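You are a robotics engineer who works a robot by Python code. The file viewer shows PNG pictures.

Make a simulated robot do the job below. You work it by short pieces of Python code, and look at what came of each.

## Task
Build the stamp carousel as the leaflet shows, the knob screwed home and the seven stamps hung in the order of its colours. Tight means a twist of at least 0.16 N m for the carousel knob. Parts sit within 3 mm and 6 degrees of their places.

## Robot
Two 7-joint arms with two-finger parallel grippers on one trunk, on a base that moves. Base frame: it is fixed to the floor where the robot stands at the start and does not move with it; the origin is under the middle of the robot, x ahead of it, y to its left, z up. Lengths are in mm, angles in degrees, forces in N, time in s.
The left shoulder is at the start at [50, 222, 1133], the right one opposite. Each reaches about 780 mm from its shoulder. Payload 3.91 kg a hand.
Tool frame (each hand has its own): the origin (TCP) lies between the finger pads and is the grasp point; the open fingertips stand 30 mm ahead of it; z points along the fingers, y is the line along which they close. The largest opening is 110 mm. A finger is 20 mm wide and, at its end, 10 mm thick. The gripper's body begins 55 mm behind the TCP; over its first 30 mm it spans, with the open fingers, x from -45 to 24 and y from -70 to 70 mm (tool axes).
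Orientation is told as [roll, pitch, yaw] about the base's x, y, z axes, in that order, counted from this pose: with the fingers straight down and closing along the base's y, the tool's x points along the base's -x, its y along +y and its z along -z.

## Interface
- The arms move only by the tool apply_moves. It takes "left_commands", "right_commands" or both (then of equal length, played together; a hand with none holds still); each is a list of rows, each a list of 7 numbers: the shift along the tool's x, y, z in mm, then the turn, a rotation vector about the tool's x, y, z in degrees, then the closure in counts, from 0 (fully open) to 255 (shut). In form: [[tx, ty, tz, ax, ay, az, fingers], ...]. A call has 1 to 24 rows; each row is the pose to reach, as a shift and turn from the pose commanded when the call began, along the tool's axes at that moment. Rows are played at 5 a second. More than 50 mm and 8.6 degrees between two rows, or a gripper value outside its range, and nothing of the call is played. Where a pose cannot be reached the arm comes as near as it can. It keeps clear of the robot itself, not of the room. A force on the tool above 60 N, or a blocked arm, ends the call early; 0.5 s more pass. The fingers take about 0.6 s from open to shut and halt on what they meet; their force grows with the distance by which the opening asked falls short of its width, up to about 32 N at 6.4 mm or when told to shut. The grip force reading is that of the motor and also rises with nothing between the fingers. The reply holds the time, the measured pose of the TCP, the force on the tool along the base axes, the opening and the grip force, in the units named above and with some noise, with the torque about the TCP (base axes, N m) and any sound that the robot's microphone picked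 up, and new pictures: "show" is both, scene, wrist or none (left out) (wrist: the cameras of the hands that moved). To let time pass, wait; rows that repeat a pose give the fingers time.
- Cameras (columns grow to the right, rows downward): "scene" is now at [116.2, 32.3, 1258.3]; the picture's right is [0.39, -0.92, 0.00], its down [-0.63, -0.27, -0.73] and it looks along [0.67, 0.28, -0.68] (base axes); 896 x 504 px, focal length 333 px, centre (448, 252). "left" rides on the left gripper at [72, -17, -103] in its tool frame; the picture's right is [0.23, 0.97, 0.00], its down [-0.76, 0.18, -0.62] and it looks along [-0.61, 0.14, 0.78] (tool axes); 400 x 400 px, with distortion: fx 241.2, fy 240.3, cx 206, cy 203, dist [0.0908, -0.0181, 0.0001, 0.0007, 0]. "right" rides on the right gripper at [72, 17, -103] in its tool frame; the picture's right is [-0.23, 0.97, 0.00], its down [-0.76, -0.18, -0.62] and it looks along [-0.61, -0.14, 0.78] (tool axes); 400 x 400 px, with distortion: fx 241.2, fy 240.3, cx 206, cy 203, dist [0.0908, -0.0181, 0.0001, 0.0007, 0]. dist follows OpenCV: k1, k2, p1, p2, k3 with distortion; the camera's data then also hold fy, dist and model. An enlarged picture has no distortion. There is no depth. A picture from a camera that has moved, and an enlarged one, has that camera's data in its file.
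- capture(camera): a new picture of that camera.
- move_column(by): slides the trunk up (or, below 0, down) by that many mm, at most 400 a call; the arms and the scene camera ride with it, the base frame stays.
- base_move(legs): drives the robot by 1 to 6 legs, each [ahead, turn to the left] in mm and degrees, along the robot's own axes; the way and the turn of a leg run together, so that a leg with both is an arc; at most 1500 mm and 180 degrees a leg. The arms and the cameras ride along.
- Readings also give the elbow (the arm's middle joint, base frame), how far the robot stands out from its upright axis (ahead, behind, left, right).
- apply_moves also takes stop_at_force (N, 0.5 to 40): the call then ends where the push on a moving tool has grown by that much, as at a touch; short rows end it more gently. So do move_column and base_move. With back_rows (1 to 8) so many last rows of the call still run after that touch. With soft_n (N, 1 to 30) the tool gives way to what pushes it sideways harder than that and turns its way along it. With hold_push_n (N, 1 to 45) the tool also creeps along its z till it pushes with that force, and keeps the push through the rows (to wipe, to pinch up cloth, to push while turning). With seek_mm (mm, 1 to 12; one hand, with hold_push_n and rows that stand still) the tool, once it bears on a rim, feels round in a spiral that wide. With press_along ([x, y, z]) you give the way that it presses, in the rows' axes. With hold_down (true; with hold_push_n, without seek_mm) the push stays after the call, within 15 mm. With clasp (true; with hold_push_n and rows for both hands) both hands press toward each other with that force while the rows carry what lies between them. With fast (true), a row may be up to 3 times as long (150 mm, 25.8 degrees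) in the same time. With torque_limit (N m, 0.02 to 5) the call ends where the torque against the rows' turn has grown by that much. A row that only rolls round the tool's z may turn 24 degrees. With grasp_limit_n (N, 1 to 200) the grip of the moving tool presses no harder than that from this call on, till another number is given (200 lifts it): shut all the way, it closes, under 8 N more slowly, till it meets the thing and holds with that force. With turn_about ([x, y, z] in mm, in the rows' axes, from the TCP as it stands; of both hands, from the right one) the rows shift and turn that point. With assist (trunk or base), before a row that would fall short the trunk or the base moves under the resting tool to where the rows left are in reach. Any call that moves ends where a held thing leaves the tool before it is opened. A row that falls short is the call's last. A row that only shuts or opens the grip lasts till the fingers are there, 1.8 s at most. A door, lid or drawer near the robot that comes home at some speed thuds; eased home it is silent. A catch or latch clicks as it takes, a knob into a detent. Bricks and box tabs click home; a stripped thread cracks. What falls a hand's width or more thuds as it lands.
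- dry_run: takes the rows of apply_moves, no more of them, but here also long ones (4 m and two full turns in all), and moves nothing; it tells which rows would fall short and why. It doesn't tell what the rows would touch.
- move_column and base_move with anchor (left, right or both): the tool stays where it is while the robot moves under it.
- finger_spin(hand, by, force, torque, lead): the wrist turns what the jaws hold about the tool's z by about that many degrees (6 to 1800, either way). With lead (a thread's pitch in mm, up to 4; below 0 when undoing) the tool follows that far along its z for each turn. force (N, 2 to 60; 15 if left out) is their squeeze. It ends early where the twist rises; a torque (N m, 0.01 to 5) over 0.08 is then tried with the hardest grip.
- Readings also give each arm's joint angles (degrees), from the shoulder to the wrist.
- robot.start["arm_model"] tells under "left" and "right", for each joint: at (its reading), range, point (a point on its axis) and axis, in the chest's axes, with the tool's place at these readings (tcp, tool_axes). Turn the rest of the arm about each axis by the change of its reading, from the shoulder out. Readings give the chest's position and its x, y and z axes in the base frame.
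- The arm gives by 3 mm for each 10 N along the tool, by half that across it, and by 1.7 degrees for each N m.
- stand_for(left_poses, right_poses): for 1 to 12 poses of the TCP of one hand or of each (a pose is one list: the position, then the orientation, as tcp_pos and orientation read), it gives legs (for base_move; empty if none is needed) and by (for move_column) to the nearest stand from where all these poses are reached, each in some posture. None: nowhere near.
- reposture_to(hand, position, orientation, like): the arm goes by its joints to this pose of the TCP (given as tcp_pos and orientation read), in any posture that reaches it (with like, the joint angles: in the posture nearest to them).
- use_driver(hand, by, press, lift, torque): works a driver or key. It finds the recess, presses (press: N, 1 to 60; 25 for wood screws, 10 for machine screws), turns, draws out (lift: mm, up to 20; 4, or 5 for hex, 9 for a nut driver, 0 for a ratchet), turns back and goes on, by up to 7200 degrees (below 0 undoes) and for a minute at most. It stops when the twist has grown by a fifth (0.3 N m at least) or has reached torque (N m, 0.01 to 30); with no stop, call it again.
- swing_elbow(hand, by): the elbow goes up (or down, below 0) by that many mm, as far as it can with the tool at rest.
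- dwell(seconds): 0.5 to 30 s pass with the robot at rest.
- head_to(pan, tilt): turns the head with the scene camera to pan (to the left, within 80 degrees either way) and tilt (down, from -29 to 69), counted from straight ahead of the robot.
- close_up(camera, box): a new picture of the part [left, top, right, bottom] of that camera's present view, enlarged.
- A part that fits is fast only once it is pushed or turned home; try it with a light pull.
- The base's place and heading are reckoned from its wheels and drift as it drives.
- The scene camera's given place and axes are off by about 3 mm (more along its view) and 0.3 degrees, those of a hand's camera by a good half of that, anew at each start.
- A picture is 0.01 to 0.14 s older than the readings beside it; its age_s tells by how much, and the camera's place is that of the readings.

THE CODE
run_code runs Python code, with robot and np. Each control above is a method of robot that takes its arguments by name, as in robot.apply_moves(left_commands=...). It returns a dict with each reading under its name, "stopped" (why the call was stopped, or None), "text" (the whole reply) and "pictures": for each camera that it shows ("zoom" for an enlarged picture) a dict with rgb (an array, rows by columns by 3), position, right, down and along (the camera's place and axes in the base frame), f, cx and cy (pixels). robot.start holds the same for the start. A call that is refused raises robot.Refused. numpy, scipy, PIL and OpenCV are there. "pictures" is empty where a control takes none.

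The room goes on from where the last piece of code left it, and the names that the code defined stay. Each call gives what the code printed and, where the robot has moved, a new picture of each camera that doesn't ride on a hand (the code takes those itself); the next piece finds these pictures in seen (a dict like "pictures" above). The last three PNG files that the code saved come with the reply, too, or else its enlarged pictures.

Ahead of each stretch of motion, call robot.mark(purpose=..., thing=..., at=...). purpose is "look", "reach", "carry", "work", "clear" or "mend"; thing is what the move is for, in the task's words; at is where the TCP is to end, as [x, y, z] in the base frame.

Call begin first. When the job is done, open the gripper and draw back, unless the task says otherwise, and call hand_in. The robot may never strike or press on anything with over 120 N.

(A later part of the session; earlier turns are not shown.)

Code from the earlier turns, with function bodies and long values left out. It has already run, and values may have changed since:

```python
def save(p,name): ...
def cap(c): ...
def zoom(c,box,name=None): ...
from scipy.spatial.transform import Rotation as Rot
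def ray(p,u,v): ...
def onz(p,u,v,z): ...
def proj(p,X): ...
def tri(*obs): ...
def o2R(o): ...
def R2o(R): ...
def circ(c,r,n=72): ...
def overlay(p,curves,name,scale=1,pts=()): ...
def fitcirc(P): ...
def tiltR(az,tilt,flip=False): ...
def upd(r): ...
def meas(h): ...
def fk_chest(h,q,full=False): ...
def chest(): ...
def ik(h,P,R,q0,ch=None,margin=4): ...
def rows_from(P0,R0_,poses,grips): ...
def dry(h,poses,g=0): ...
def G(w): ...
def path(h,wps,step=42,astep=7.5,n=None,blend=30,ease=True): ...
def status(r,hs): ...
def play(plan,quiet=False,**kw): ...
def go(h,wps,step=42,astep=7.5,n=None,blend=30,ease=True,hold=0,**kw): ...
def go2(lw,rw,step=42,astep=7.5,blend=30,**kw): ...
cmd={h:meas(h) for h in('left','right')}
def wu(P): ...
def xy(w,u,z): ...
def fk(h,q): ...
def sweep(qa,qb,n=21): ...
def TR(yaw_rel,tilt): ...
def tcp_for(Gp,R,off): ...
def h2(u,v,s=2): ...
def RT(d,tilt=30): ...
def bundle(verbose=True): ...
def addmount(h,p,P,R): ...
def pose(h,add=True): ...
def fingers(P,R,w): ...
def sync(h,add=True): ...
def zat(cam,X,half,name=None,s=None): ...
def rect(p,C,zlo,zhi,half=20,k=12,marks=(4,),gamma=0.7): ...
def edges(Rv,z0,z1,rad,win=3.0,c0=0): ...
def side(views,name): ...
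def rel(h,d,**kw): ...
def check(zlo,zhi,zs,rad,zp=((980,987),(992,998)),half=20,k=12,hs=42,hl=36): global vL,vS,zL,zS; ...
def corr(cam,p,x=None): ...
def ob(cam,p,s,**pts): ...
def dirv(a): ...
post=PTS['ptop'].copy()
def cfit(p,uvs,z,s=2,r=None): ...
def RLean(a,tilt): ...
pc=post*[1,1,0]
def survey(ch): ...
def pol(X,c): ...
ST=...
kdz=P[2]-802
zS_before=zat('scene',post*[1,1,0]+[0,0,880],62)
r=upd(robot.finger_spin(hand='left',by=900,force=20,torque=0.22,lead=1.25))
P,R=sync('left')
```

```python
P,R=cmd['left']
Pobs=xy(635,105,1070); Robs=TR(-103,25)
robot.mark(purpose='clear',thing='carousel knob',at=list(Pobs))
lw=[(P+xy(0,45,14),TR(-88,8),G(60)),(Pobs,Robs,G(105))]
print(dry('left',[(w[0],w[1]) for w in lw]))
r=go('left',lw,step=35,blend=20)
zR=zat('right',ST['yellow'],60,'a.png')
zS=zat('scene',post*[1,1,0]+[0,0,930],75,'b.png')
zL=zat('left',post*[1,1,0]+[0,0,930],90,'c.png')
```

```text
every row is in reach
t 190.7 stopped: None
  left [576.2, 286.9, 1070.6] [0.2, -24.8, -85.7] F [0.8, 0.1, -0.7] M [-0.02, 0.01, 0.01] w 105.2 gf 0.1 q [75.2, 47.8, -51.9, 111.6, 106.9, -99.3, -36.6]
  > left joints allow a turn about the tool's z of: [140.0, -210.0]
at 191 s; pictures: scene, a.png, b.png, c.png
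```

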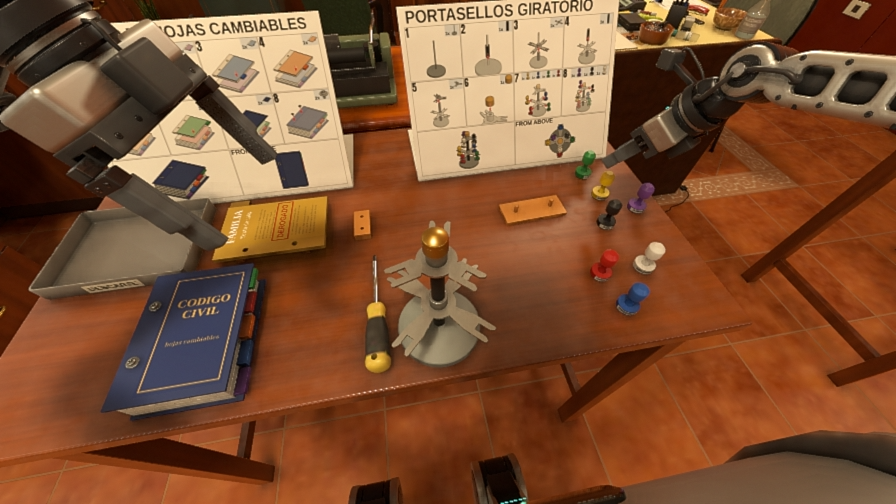

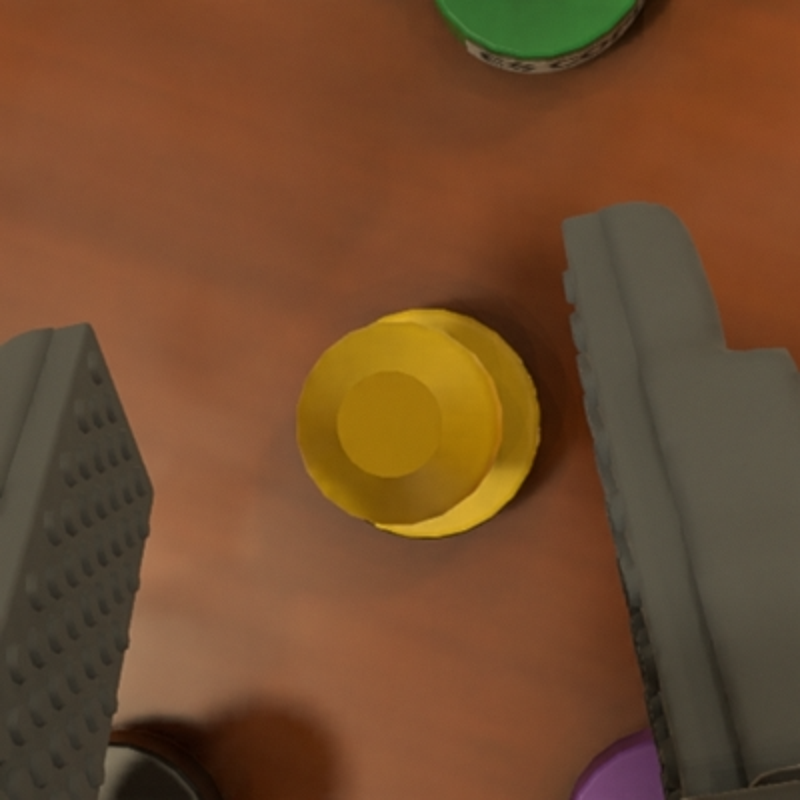

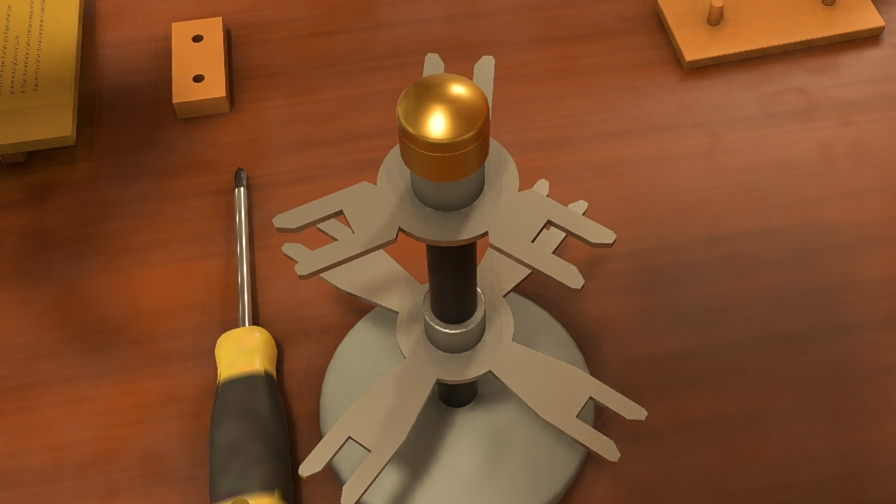

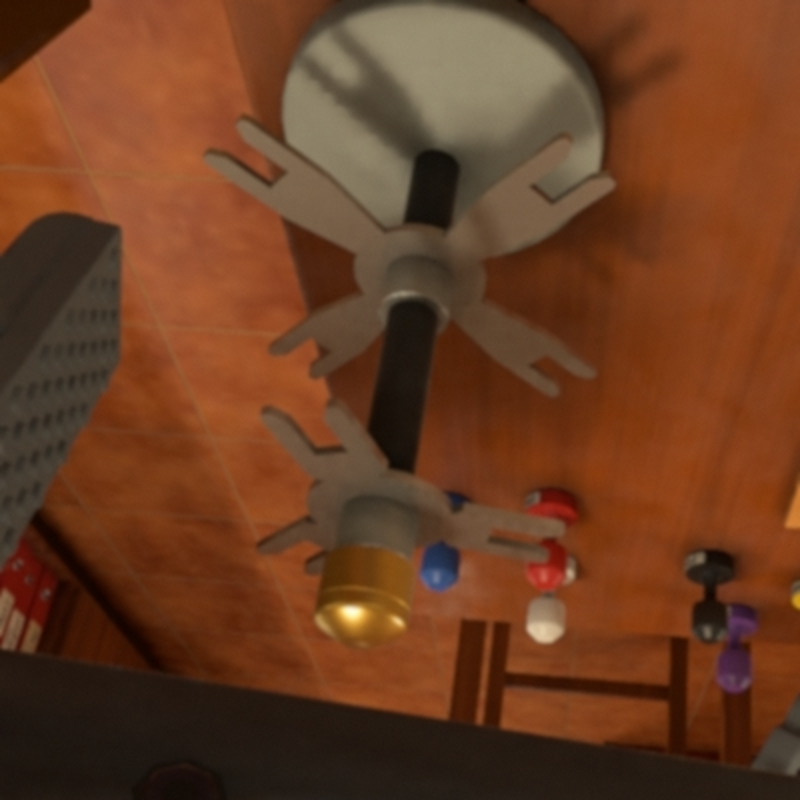

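```python
TILT=32; ZTOP=859.5
def grab(name,uv,d,zR):
    global Sloc
    top=onz(zR,*h2(*uv),ZTOP); ST[name]=top; print(name,wu(top))
    R=RT(d,TILT); sync('right')
    Gp=top*[1,1,0]+[0,0,851.3]+dirv(d)*2.0
    robot.mark(purpose='reach',thing=name+' stamp',at=list(tcp_for(Gp,R,20)))
    r=go('right',[(tcp_for(Gp,R,20),R,G(33))],n=4,quiet=True)
    P,Rr=pose('right'); print('err',wu(P-cmd['right'][0]),r['right_wrist_force'])
    r=go('right',[(*cmd['right'],255)],n=1,hold=1)
    P,Rr=sync('right'); z=zat('right',top,45,'b.png')
    Sloc=Rr.T@(top-P); Sloc[1]=-0.5; print('top in tool',Sloc)
    return z
def sp(phi,rr,ztop,lean,tilt=None):
    R=RLean(lean,TILT if tilt is None else tilt); return (pc+dirv(phi)*rr+[0,0,ztop]-R@Sloc,R,255)
pc=xy(580.9,-79.0,0)
zH=grab('yellow',(389,424),30,zR)
ZLT=879+24.5   # top of a hung lower stamp
wp=[sp(315,103,ZLT+5,300),sp(315,65,ZLT+5,300),sp(340,65,ZLT+4,315),sp(360,65,ZLT+2,328)]
print(dry('right',[(cmd['right'][0]+[0,0,80],cmd['right'][1])]+[(w[0],w[1]) for w in wp],255))
```

```text
yellow [ 806.27 -440.82  859.5 ]
err [ 0.73 -0.58  1.62] [0.4, 0.5, -0.1]
t 192.7 stopped: None
  right [895.2, -192.6, 868.8] [0.0, 32.0, -133.1] F [-0.6, 0.6, -0.1] M [-0.02, 0.02, -0.01] w 22.1 gf 31.4 q [86.7, 65.1, -108.7, 75.6, -69.2, 39.4, -30.1]
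  > right joints allow a turn about the tool's z of: [210.0, -140.0]
top in tool [ 1.5  -0.5  13.15]
every row is in reach
at 193 s; pictures: scene, b.png
```

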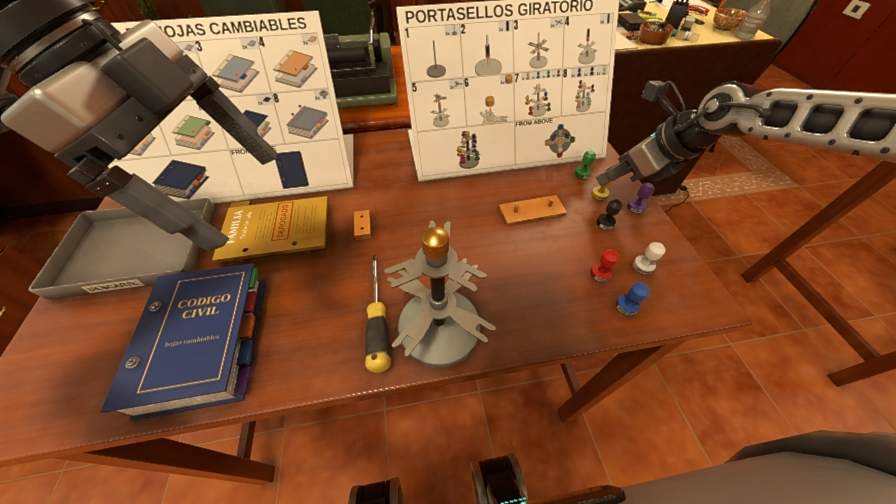

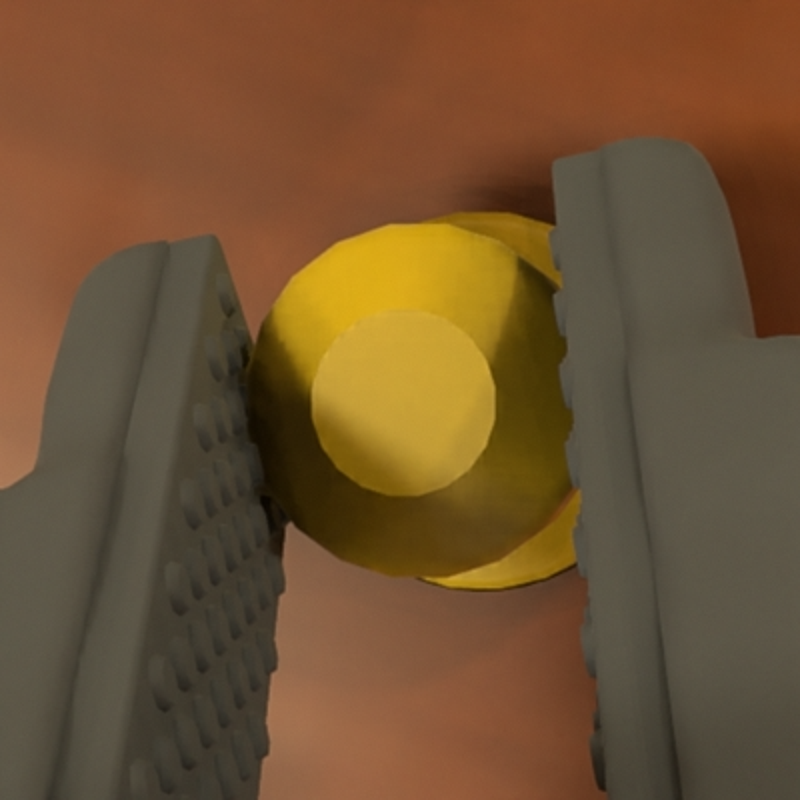

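```python
P,R=cmd['right']
robot.mark(purpose='carry',thing='yellow stamp',at=list(sp(360,64,ZLT,328)[0]))
r=go('right',[(P+[0,0,70],R,255),sp(312,160,ZLT+14,295),sp(315,101,ZLT+5,300)],step=42,astep=8,blend=25)
def top_now():
    P,R=pose('right'); return P+R@Sloc
tp=top_now(); print(wu(tp),pol(tp,pc))
zR=zat('right',pc+dirv(315)*78+[0,0,885],75,'a.png')
zS=zat('scene',pc+dirv(315)*88+[0,0,880],42,'b.png')
zL=zat('left',pc+dirv(315)*88+[0,0,880],36,'c.png')
```

```text
t 196.2 stopped: None
  right [673.7, 40.5, 918.8] [0.0, 31.8, -42.9] F [0.1, -0.3, -0.5] M [-0.01, 0.01, -0.02] w 22.1 gf 31.5 q [90.0, 45.7, -102.2, 99.6, -60.7, 67.3, -75.6]
  > right joints allow a turn about the tool's z of: [270.0, -100.0]
[ 651.97 -150.07  907.5 ] (100.5, 315.0)
at 196 s; pictures: scene, a.png, b.png, c.png
```

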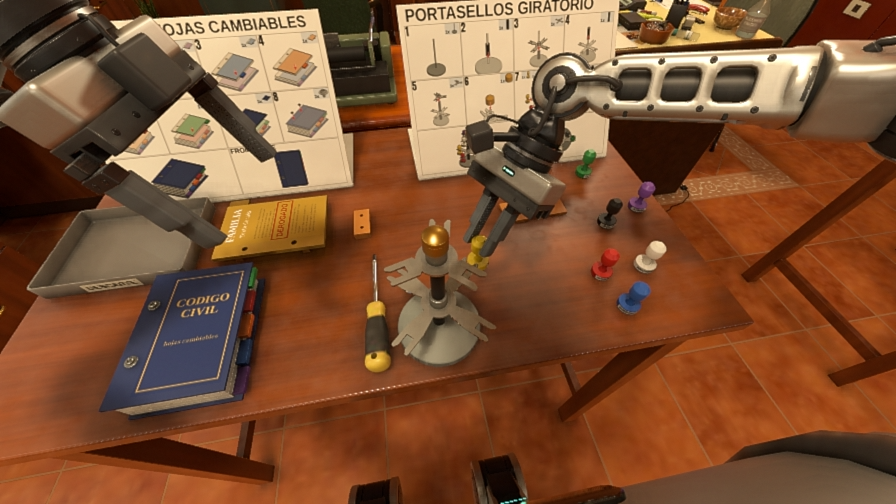

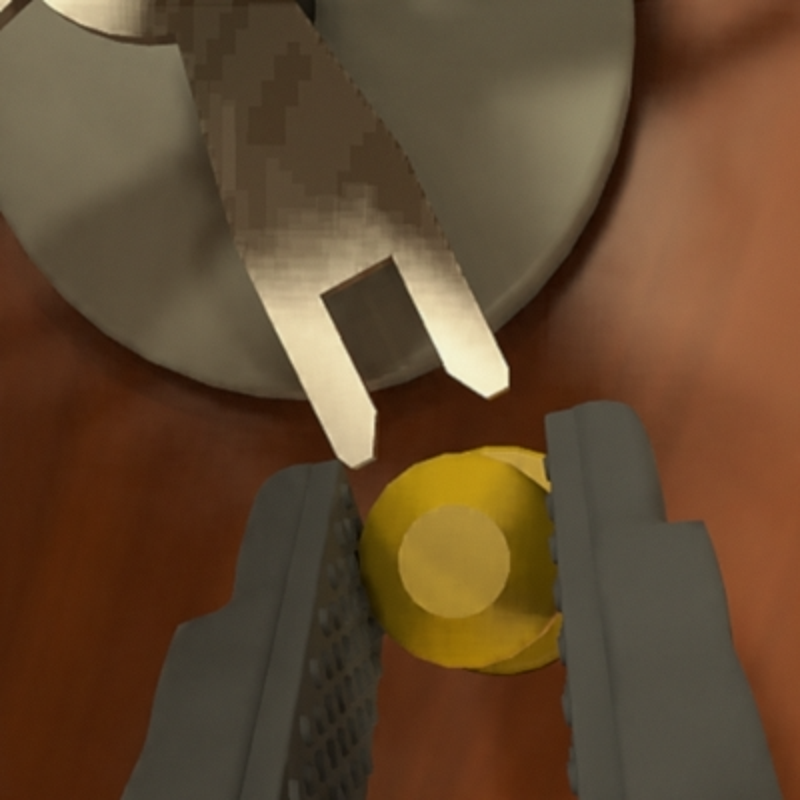

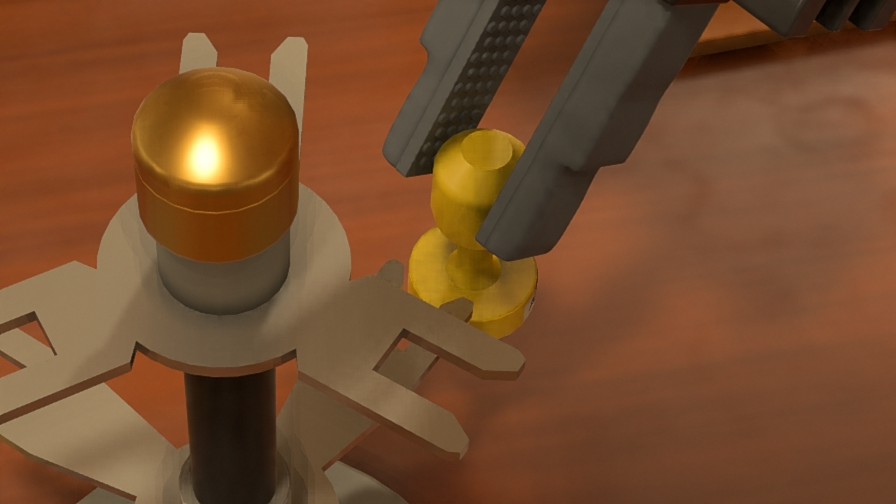

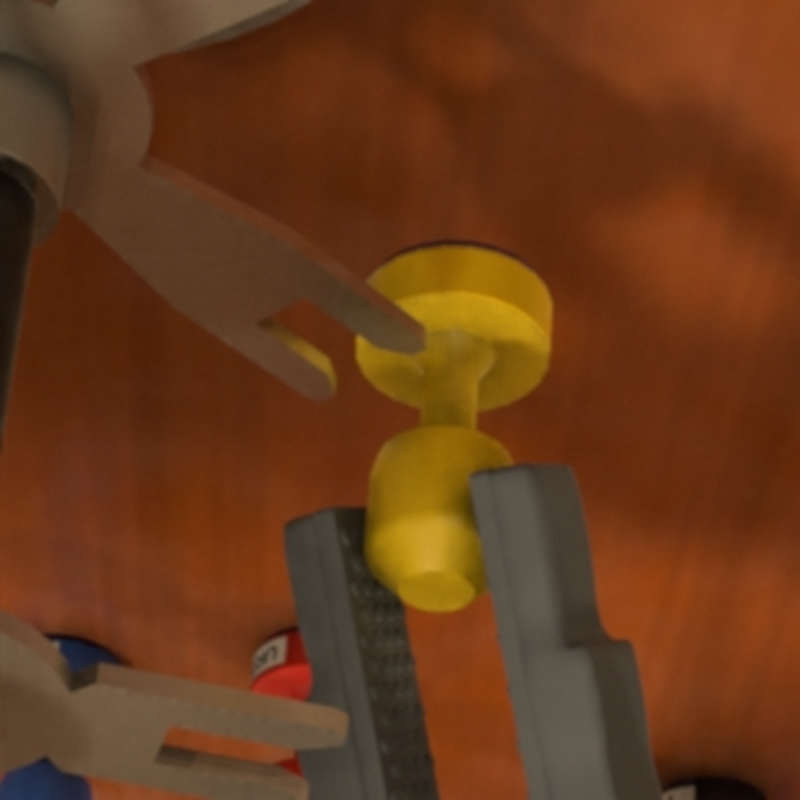

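```python
Xt,e=tri((zR,*h2(454,561)),(zS,487,150),(zL,*h2(437,591))); print('top',wu(Xt),e)
Xf,e=tri((zR,*h2(501,392)),(zS,392,261),(zL,*h2(424,340))); print('tip',wu(Xf),e,pol(Xf,pc))
Xc,e=tri((zR,*h2(392,255)),(zL,*h2(303,298))); print('corner',wu(Xc),e)
def fork(zR,c1,c2,t1,t2,z):
    Q=[onz(zR,*h2(*uv),z) for uv in(c1,c2,t1,t2)]
    a=(Q[0]+Q[1])/2; b=(Q[2]+Q[3])/2
    print('slot end',wu(a),pol(a,pc),'mouth',pol(b,pc),'dir',pol(b,a),'w',round(np.linalg.norm(Q[0]-Q[1]),1)); return a,b
a,b=fork(zR,(392,255),(321,295),(499,393),(364,465),879)
print('stamp',pol(onz(zR,*h2(454,561),Xt[2]),pc))
side([rect(zL,Xt,845,915,half=25,k=10,marks=(4.5,12)),rect(zS,Xt,845,915,half=25,k=10,marks=(4.5,12))],'a.png')
```

```text
top [ 651.   -149.99  908.15] [0.65, 0.04, 0.67]
tip [ 645.9  -128.37  876.23] [0.8, 0.86, 0.89] (81.6, 322.8)
corner [ 626.78 -117.54  877.59] [0.84, 0.84]
slot end [ 624.38 -121.37  879.  ] (60.7, 315.7) mouth (82.2, 315.6) dir (21.5, 315.1) w 10.3
stamp (100.2, 314.9)
at 196 s; pictures: a.png
```

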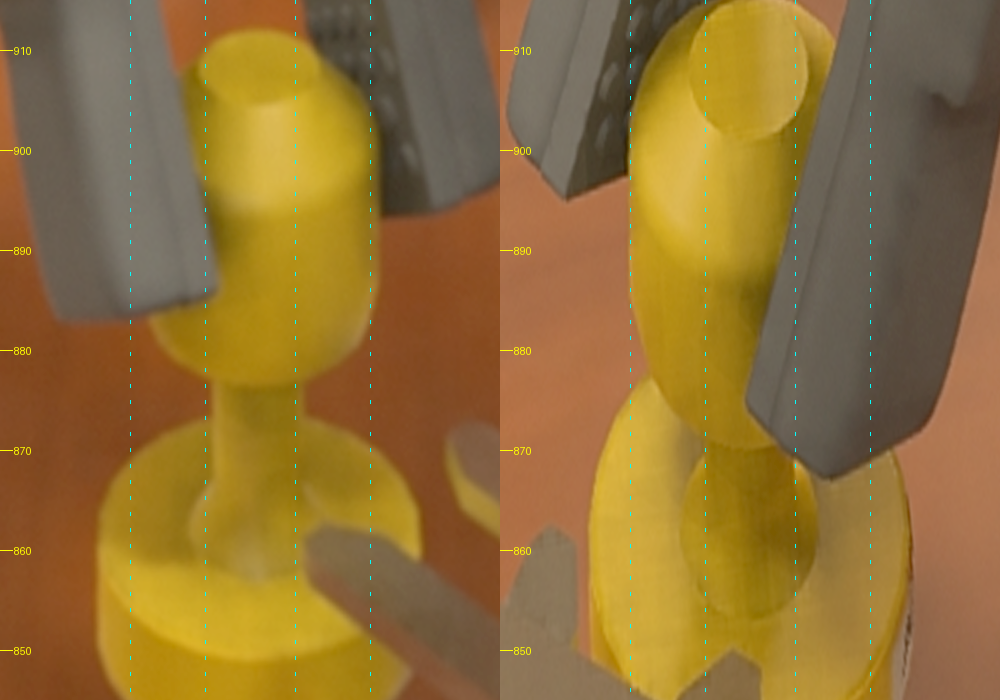

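```python
def unit(v): v=np.array(v,float); v[2]=0; return v/np.linalg.norm(v)
def slide(zR,a,b,topuv,ztop,gap=5.8,dz=0,stop=2.5):
    s=onz(zR,*h2(*topuv),ztop); dvec=unit(b-a); tgt=a+dvec*gap
    d=tgt-s; d[2]=0; along=d@dvec; lat=d-along*dvec; print('along',round(along,1),'lat',lat)
    P,R=cmd['right']; n=int(np.ceil(abs(along)/5))
    ps=[(P+lat*min(1,(i+1)/2)+dvec*along*(i+1)/n+[0,0,dz*min(1,(i+1)/2)],R) for i in range(n)]
    return play({'right':(ps,[255]*n)},stop_at_force=stop)
ceff=a-unit(b-a)*58.5; print(wu(ceff))
r=slide(zR,a,b,(454,561),Xt[2],gap=6.5,dz=-0.5)
tp=top_now(); print(wu(tp),pol(tp,ceff))
zR=zat('right',tp,75,'a.png'); zL=zat('left',tp-[0,0,25],36,'c.png')
```

```text
[582.97 -80.04 879.  ]
along -33.0 lat [0.45 0.85 0.  ]
t 198.0 stopped: None
  right [644.9, 57.9, 915.1] [0.0, 31.6, -42.9] F [0.0, -0.8, -1.3] M [0.0, -0.02, 0.03] w 22.1 gf 31.5 q [89.9, 44.5, -102.6, 105.1, -63.1, 63.7, -69.4]
  > right joints allow a turn about the tool's z of: [270.0, -100.0]
[ 629.17 -127.16  906.54] (66.0, 314.4)
at 198 s; pictures: scene, a.png, c.png
```

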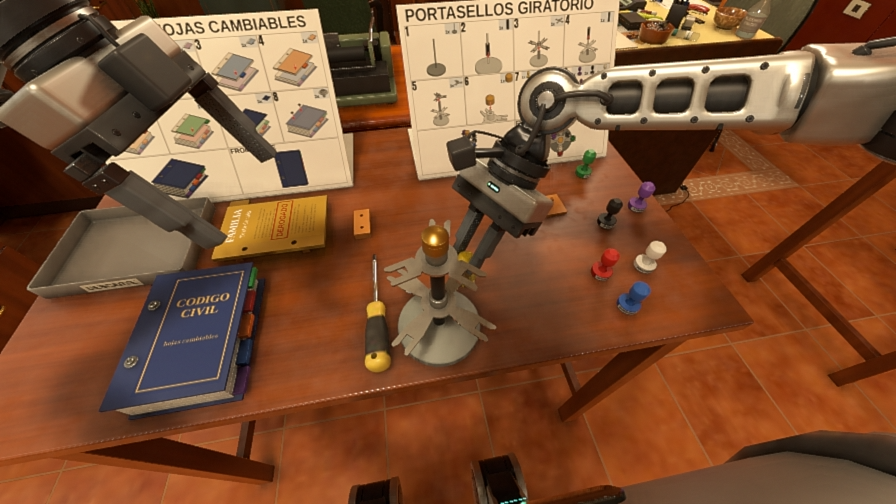

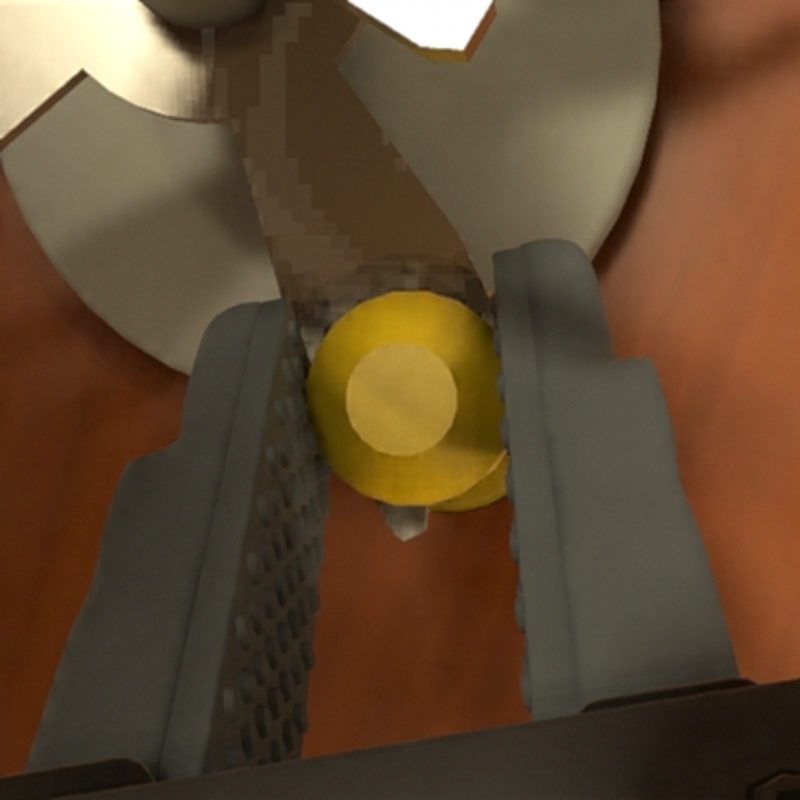

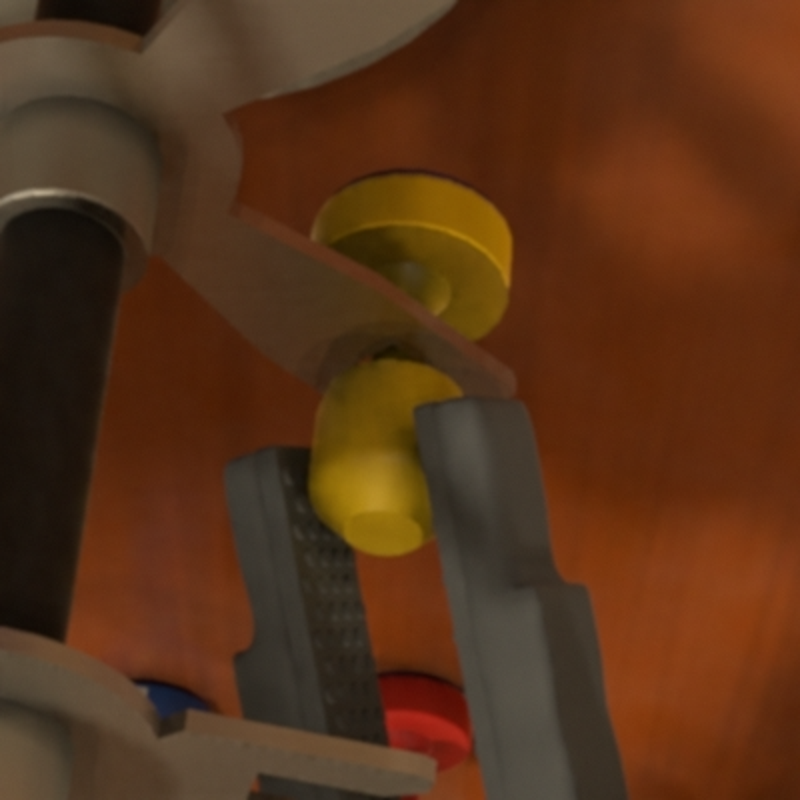

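```python
def arc(phi0,dphi,r0,r1,dlean,dz=0,stop=3,per=5.0):
    P,R=cmd['right']; s0=P+R@Sloc; c=s0-dirv(phi0)*r0; n=int(np.ceil(abs(dphi)/per)); ps=[]
    for i in range(1,n+1):
        f=i/n; Ri=Rot.from_euler('z',dlean*f,degrees=True).as_matrix()@R
        ps.append((c+dirv(phi0+dphi*f)*(r0+(r1-r0)*f)+[0,0,dz*f]-Ri@Sloc,Ri))
    return play({'right':(ps,[255]*n)},stop_at_force=stop)
robot.mark(purpose='work',thing='big star, turned by the yellow stamp',at=list(sp(360,64,ZLT,328)[0]))
r=arc(315,45,65.3,65.3,28)
tp=top_now(); print(wu(tp),pol(tp,ceff),pol(tp,pc))
zR=zat('right',tp,95,'a.png'); zL=zat('left',tp-[0,0,25],36,'c.png'); zS=zat('scene',pc+[0,0,930],75,'b.png')
```

```text
t 200.6 stopped: None
  right [651.1, 111.9, 916.0] [0.1, 32.0, -14.9] F [-0.3, 0.6, -0.6] M [0.02, -0.02, 0.06] w 22.1 gf 32.3 q [89.2, 25.1, -101.5, 84.6, -56.9, 79.3, -95.3]
  > right joints allow a turn about the tool's z of: [290.0, -80.0]
[646.82 -78.27 906.35] (63.9, 1.6) (65.9, 0.6)
at 201 s; pictures: scene, a.png, c.png, b.png
```

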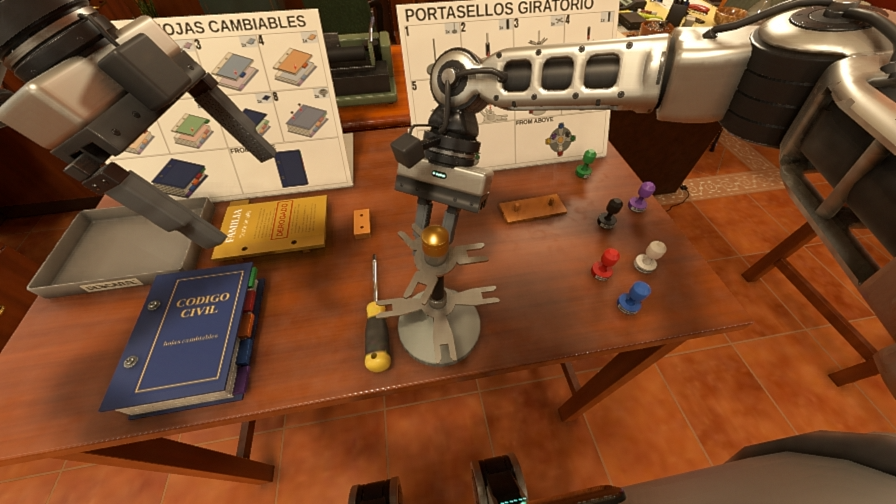

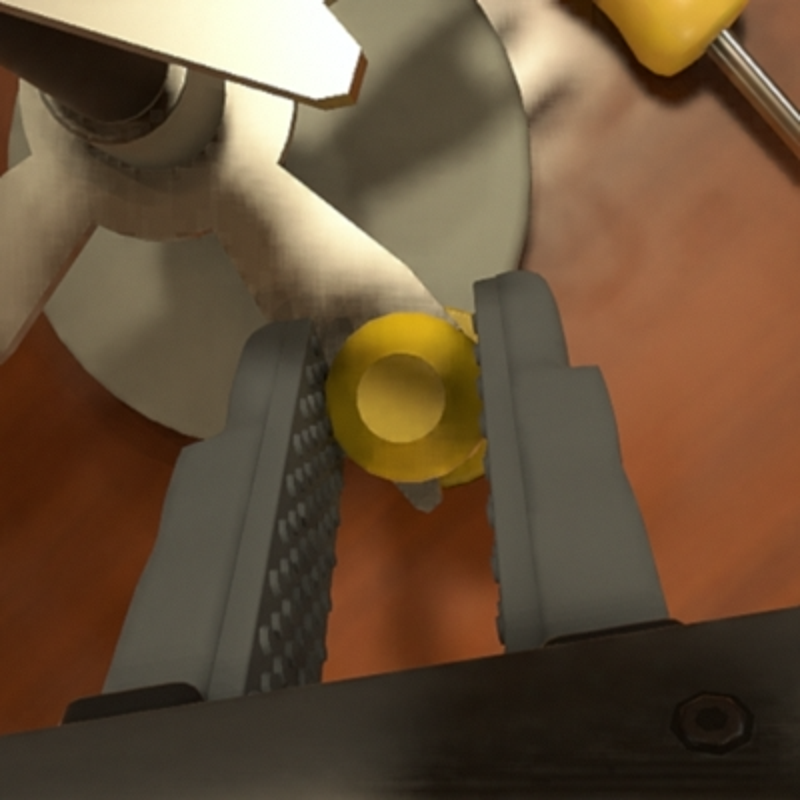

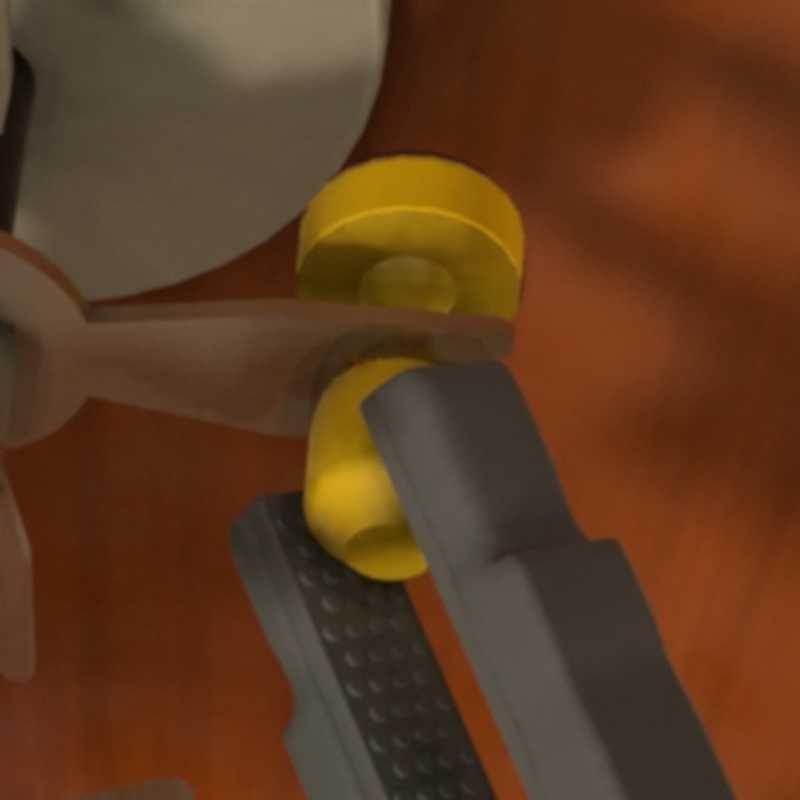

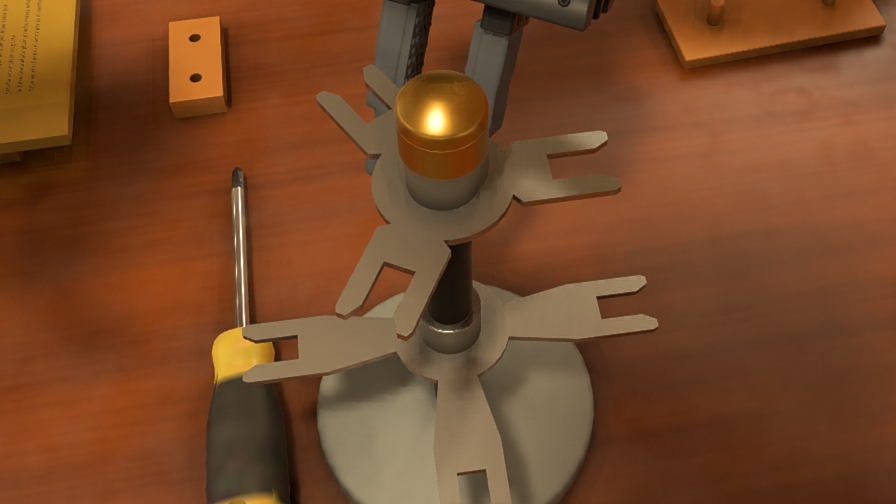

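```python
s=onz(zR,*h2(401,398),tp[2]+0.6); t=onz(zR,*h2(435,508),878.5); print('tip rel stamp',wu(t-s))
print('hub', wu(cfit(zR,[(97,224),(130,237),(165,241),(213,233),(280,163),(294,120)],878.7)[0]))
Q=[onz(zS,*uv,878.7) for uv in [(597,297),(601,319),(457,472),(487,469),(299,335),(297,360)]]
cc=(Q[0]+Q[1]+Q[4]+Q[5])/4; print('centre',wu(cc),[pol((Q[i]+Q[i+1])/2,cc) for i in(0,2,4)])
vL=rect(zL,s,845,915,half=25,k=10,marks=(4.5,16)); side([vL],'a.png')
```

```text
tip rel stamp [ 14.05 -11.14 -28.45]
hub [582.29 -77.36 878.7 ]
centre [580.52 -78.02 878.7 ] [(58.8, 268.5), (58.5, 178.7), (58.8, 88.5)]
at 201 s; pictures: a.png
```

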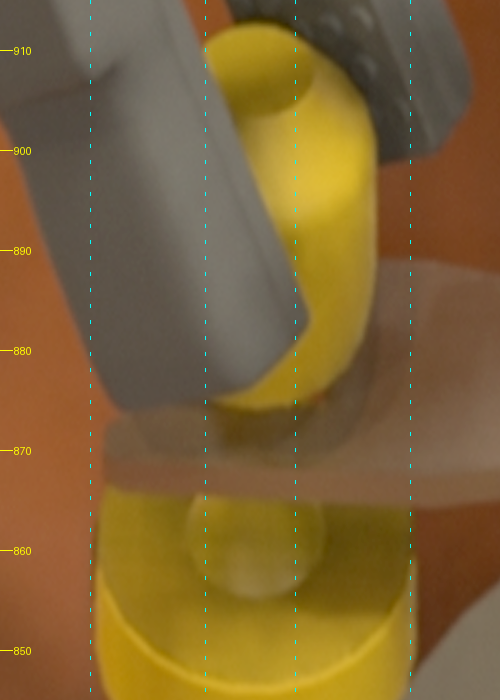

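```python
def setdown(d,stop=2.5):
    P,R=cmd['right']; d=np.array(d,float)
    return play({'right':([(P+d*[1,1,0.4],R),(P+d,R)],[255,255])},stop_at_force=stop)
def next_stamp(prev,lean,name,d,via=None,rise=45,back=45):
    P,R=cmd['right']
    robot.mark(purpose='clear',thing=prev+' stamp',at=list(P+dirv(lean)*back+[0,0,rise]))
    go('right',[(P,R,G(40))],n=1,quiet=True)
    Rn=RT(d,TILT); Gn=ST[name]*[1,1,0]+[0,0,851]
    robot.mark(purpose='reach',thing=name+' stamp',at=list(tcp_for(Gn,Rn,20)))
    wp=[(P+dirv(lean)*back+[0,0,rise],R,G(42))]+(via or [])+[(tcp_for(Gn+[0,0,70],Rn,20)+unit(P-Gn)*30,Rn,G(42)),(tcp_for(Gn+[0,0,42],Rn,20),Rn,G(42))]
    t=dry('right',[(w[0],w[1]) for w in wp]); 
    if 'every row' not in t: print(t); return None
    r=go('right',wp,step=42,astep=8,blend=22)
    return zat('right',ST[name],60,'a.png')
robot.mark(purpose='carry',thing='yellow stamp',at=list(cmd['right'][0]+xy(-1,0,-3)))
r=setdown(xy(-1,-0.3,-3))
zR=next_stamp('yellow',328,'blue',100,rise=35)
zS=zat('scene',pc+[0,0,920],80,'b.png'); zL=zat('left',pc+dirv(0)*40+[0,0,880],50,'c.png')
```

```text
t 201.4 stopped: None
  right [650.1, 111.3, 914.2] [0.2, 32.0, -14.9] F [0.7, 0.0, -1.1] M [0.01, 0.02, 0.0] w 22.1 gf 31.9 q [88.9, 25.3, -101.6, 84.9, -57.2, 78.9, -95.2]
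  > right joints allow a turn about the tool's z of: [290.0, -80.0]
t 204.5 stopped: None
  right [654.7, -196.4, 908.6] [0.2, 31.8, -62.9] F [-0.6, 0.6, 0.2] M [-0.02, -0.02, 0.01] w 42.0 gf 0.2 q [87.0, 91.0, -101.8, 111.0, -62.5, 72.5, -88.5]
  > right joints allow a turn about the tool's z of: [260.0, -80.0]
at 204 s; pictures: scene, a.png, b.png, c.png
```

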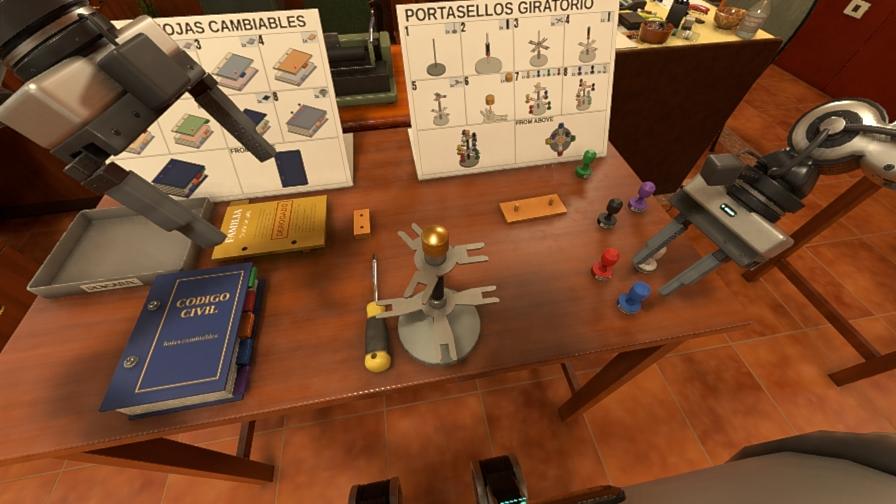

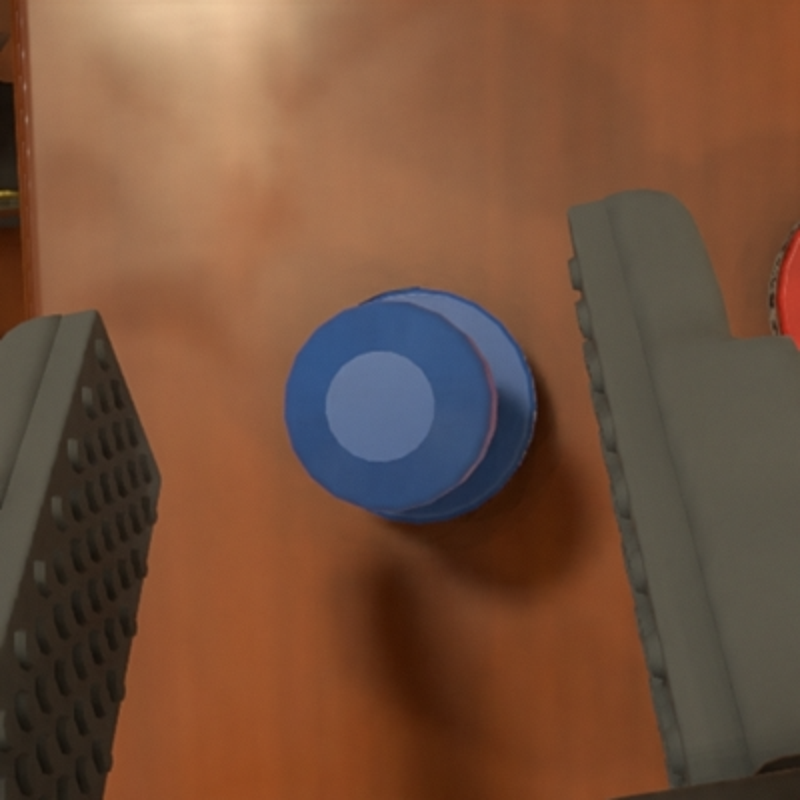

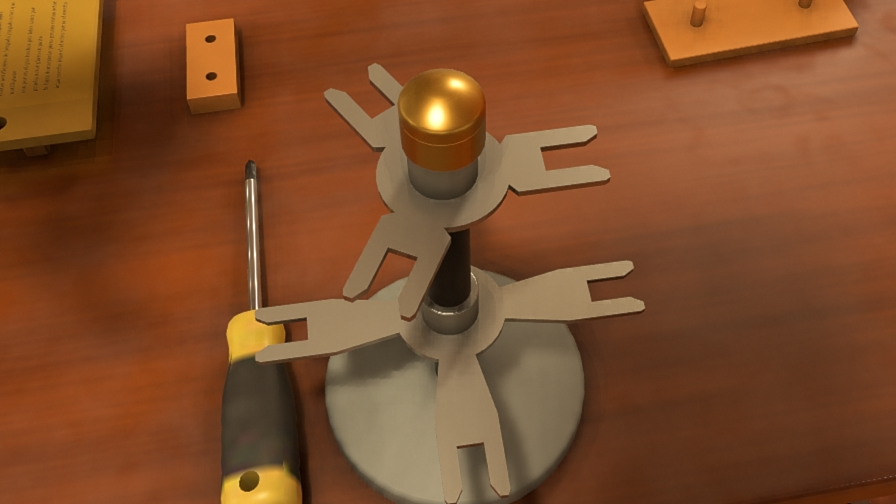

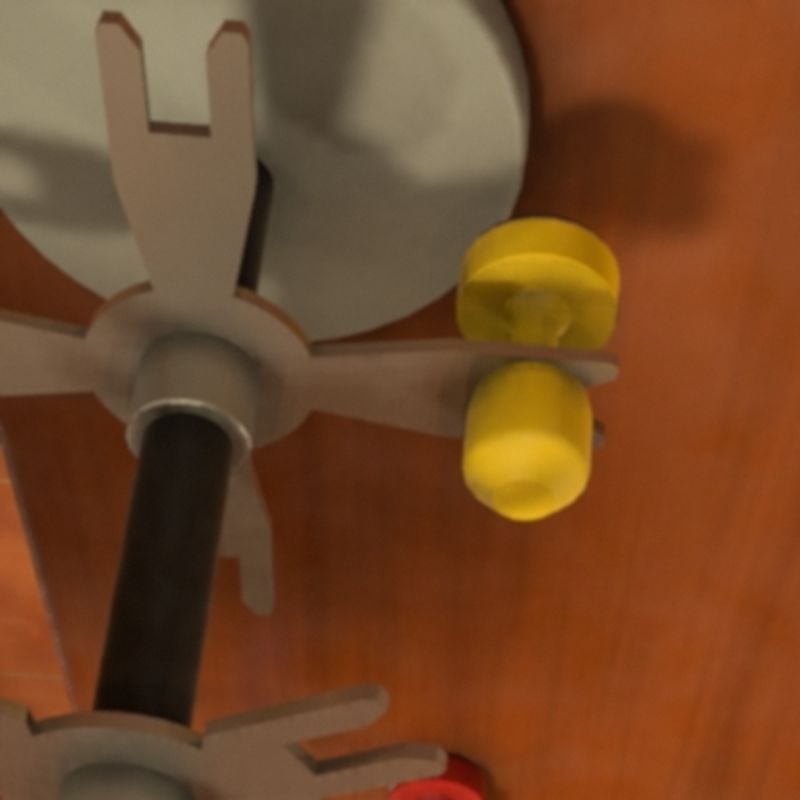

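```python
pc=xy(580.9,-78.3,0)
zH=grab('blue',(380,406),100,zR)
ZLT=903.7
P,R=cmd['right']
robot.mark(purpose='carry',thing='blue stamp',at=list(sp(268.5,64,ZLT,282)[0]))
wp=[(P+xy(0,5,62),R,255),sp(268.5,160,ZLT+8,282),sp(268.5,101,ZLT+4.5,282)]
print(dry('right',[(w[0],w[1]) for w in wp+[sp(268.5,65,ZLT+4,282),sp(315,65,ZLT+4,305),sp(358,65,ZLT+4,328)]],255))
r=go('right',wp,step=40,blend=22)
tp=top_now(); print(wu(tp),pol(tp,pc))
zR=zat('right',pc+dirv(268.5)*78+[0,0,885],75,'a.png')
zS=zat('scene',pc+dirv(268.5)*88+[0,0,880],42,'b.png')
```

```text
blue [ 564.87 -370.61  859.5 ]
err [ 0.87 -0.55  0.05] [-0.7, -0.2, -0.4]
t 206.3 stopped: None
  right [652.9, -197.3, 868.8] [-0.1, 32.3, -63.1] F [0.0, 0.2, -0.2] M [0.01, 0.02, 0.01] w 21.9 gf 31.6 q [82.3, 88.6, -104.7, 108.4, -62.7, 66.5, -92.3]
  > right joints allow a turn about the tool's z of: [260.0, -80.0]
top in tool [ 2.61 -0.5  12.44]
every row is in reach
t 208.4 stopped: None
  right [610.7, -9.2, 916.2] [0.0, 32.0, -61.2] F [-0.1, -0.4, -0.9] M [0.02, 0.02, -0.02] w 21.9 gf 31.8 q [87.1, 64.9, -102.7, 124.4, -74.8, 55.5, -51.2]
  > right joints allow a turn about the tool's z of: [230.0, -120.0]
[ 579.2  -179.69  907.53] (101.4, 269.0)
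at 208 s; pictures: scene, a.png, b.png
```

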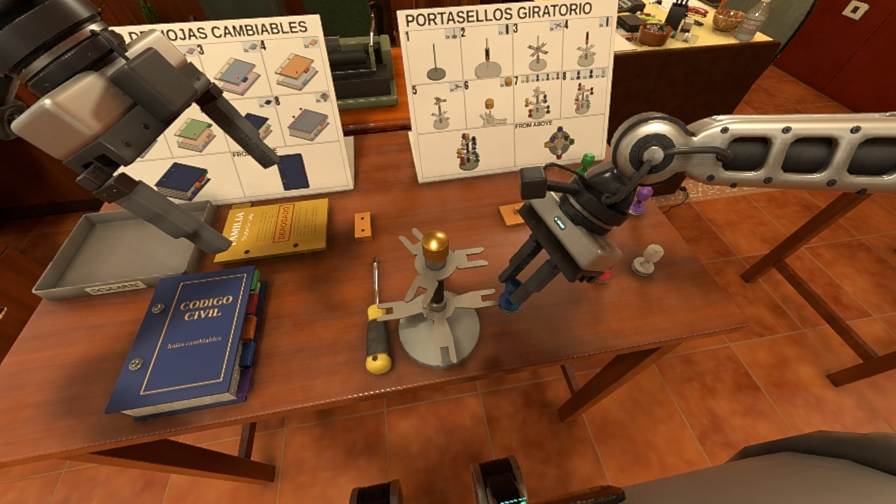

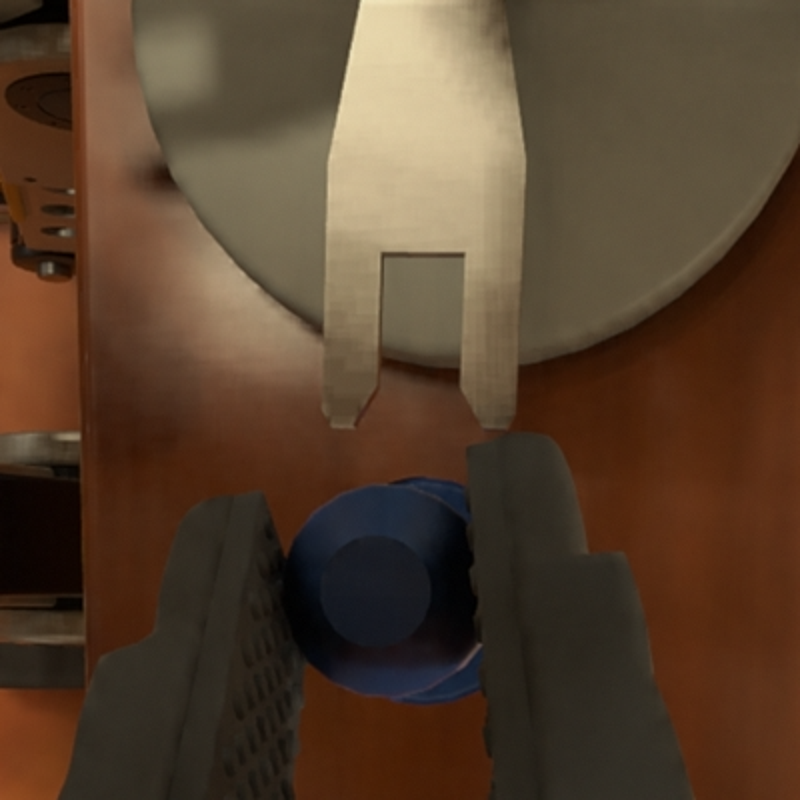

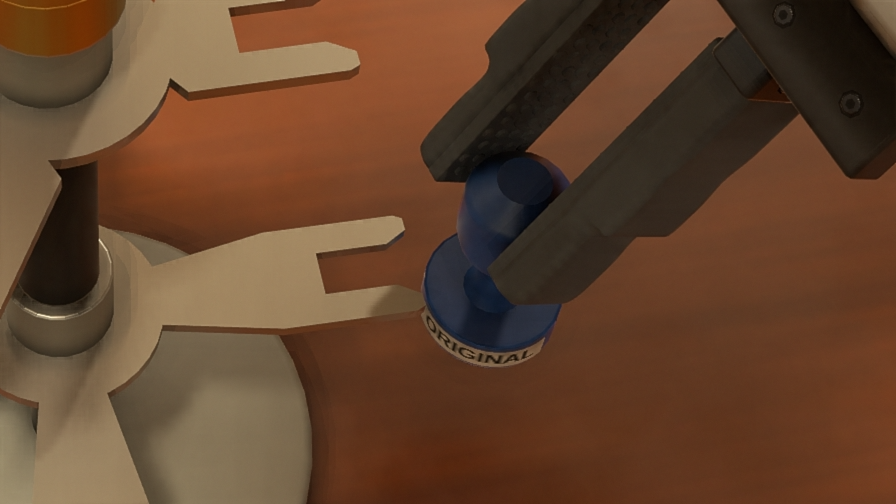

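```python
Xt,e=tri((zR,*h2(376,590)),(zS,525,181)); print('top',wu(Xt),e)
Xc,e=tri((zR,*h2(465,252)),(zS,316,253)); print('corner',wu(Xc),e)
a,b=fork(zR,(465,252),(382,252),(499,430),(343,428),Xc[2])
assert 26<Xt[2]-Xc[2]<34
r=slide(zR,a,b,(376,590),Xt[2],gap=6.3,dz=(Xc[2]+29)-Xt[2])
assert not r['stopped']
phi=pol(b,a)[1]
robot.mark(purpose='work',thing='big star, turned by the blue stamp',at=list(sp(360,64,ZLT,328)[0]))
r=arc(phi,91,64.8,64.8,46)
tp=top_now(); print(wu(tp),pol(tp,pc))
zR=zat('right',tp,95,'a.png'); zL=zat('left',tp-[0,0,25],36); zS=zat('scene',pc+[0,0,920],80,'b.png')
side([rect(zL,tp,845,915,half=25,k=10,marks=(4.5,16))],'c.png')
```

```text
top [ 579.03 -179.71  905.65] [0.13, 0.13]
corner [ 585.82 -137.58  876.51] [0.14, 0.14]
slot end [ 580.49 -137.58  876.51] (59.3, 269.6) mouth (81.0, 269.6) dir (21.7, 269.7) w 10.5
along -36.0 lat [1.27 0.38 0.  ]
t 210.3 stopped: None
  right [600.1, 24.4, 915.5] [0.0, 32.0, -61.2] F [-0.4, 0.5, -0.4] M [0.01, -0.02, -0.01] w 21.9 gf 32.9 q [86.6, 58.1, -102.2, 124.4, -78.2, 53.4, -43.6]
  > right joints allow a turn about the tool's z of: [230.0, -130.0]
t 215.2 stopped: None
  right [648.4, 112.4, 917.0] [-0.4, 32.0, -15.4] F [0.2, 0.3, 0.1] M [0.0, -0.01, 0.01] w 21.9 gf 31.4 q [83.6, 25.4, -95.9, 84.5, -62.6, 81.5, -93.0]
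  > right joints allow a turn about the tool's z of: [290.0, -80.0]
[645.41 -77.35 907.72] (64.5, 0.8)
at 215 s; pictures: scene, a.png, b.png, c.png
```

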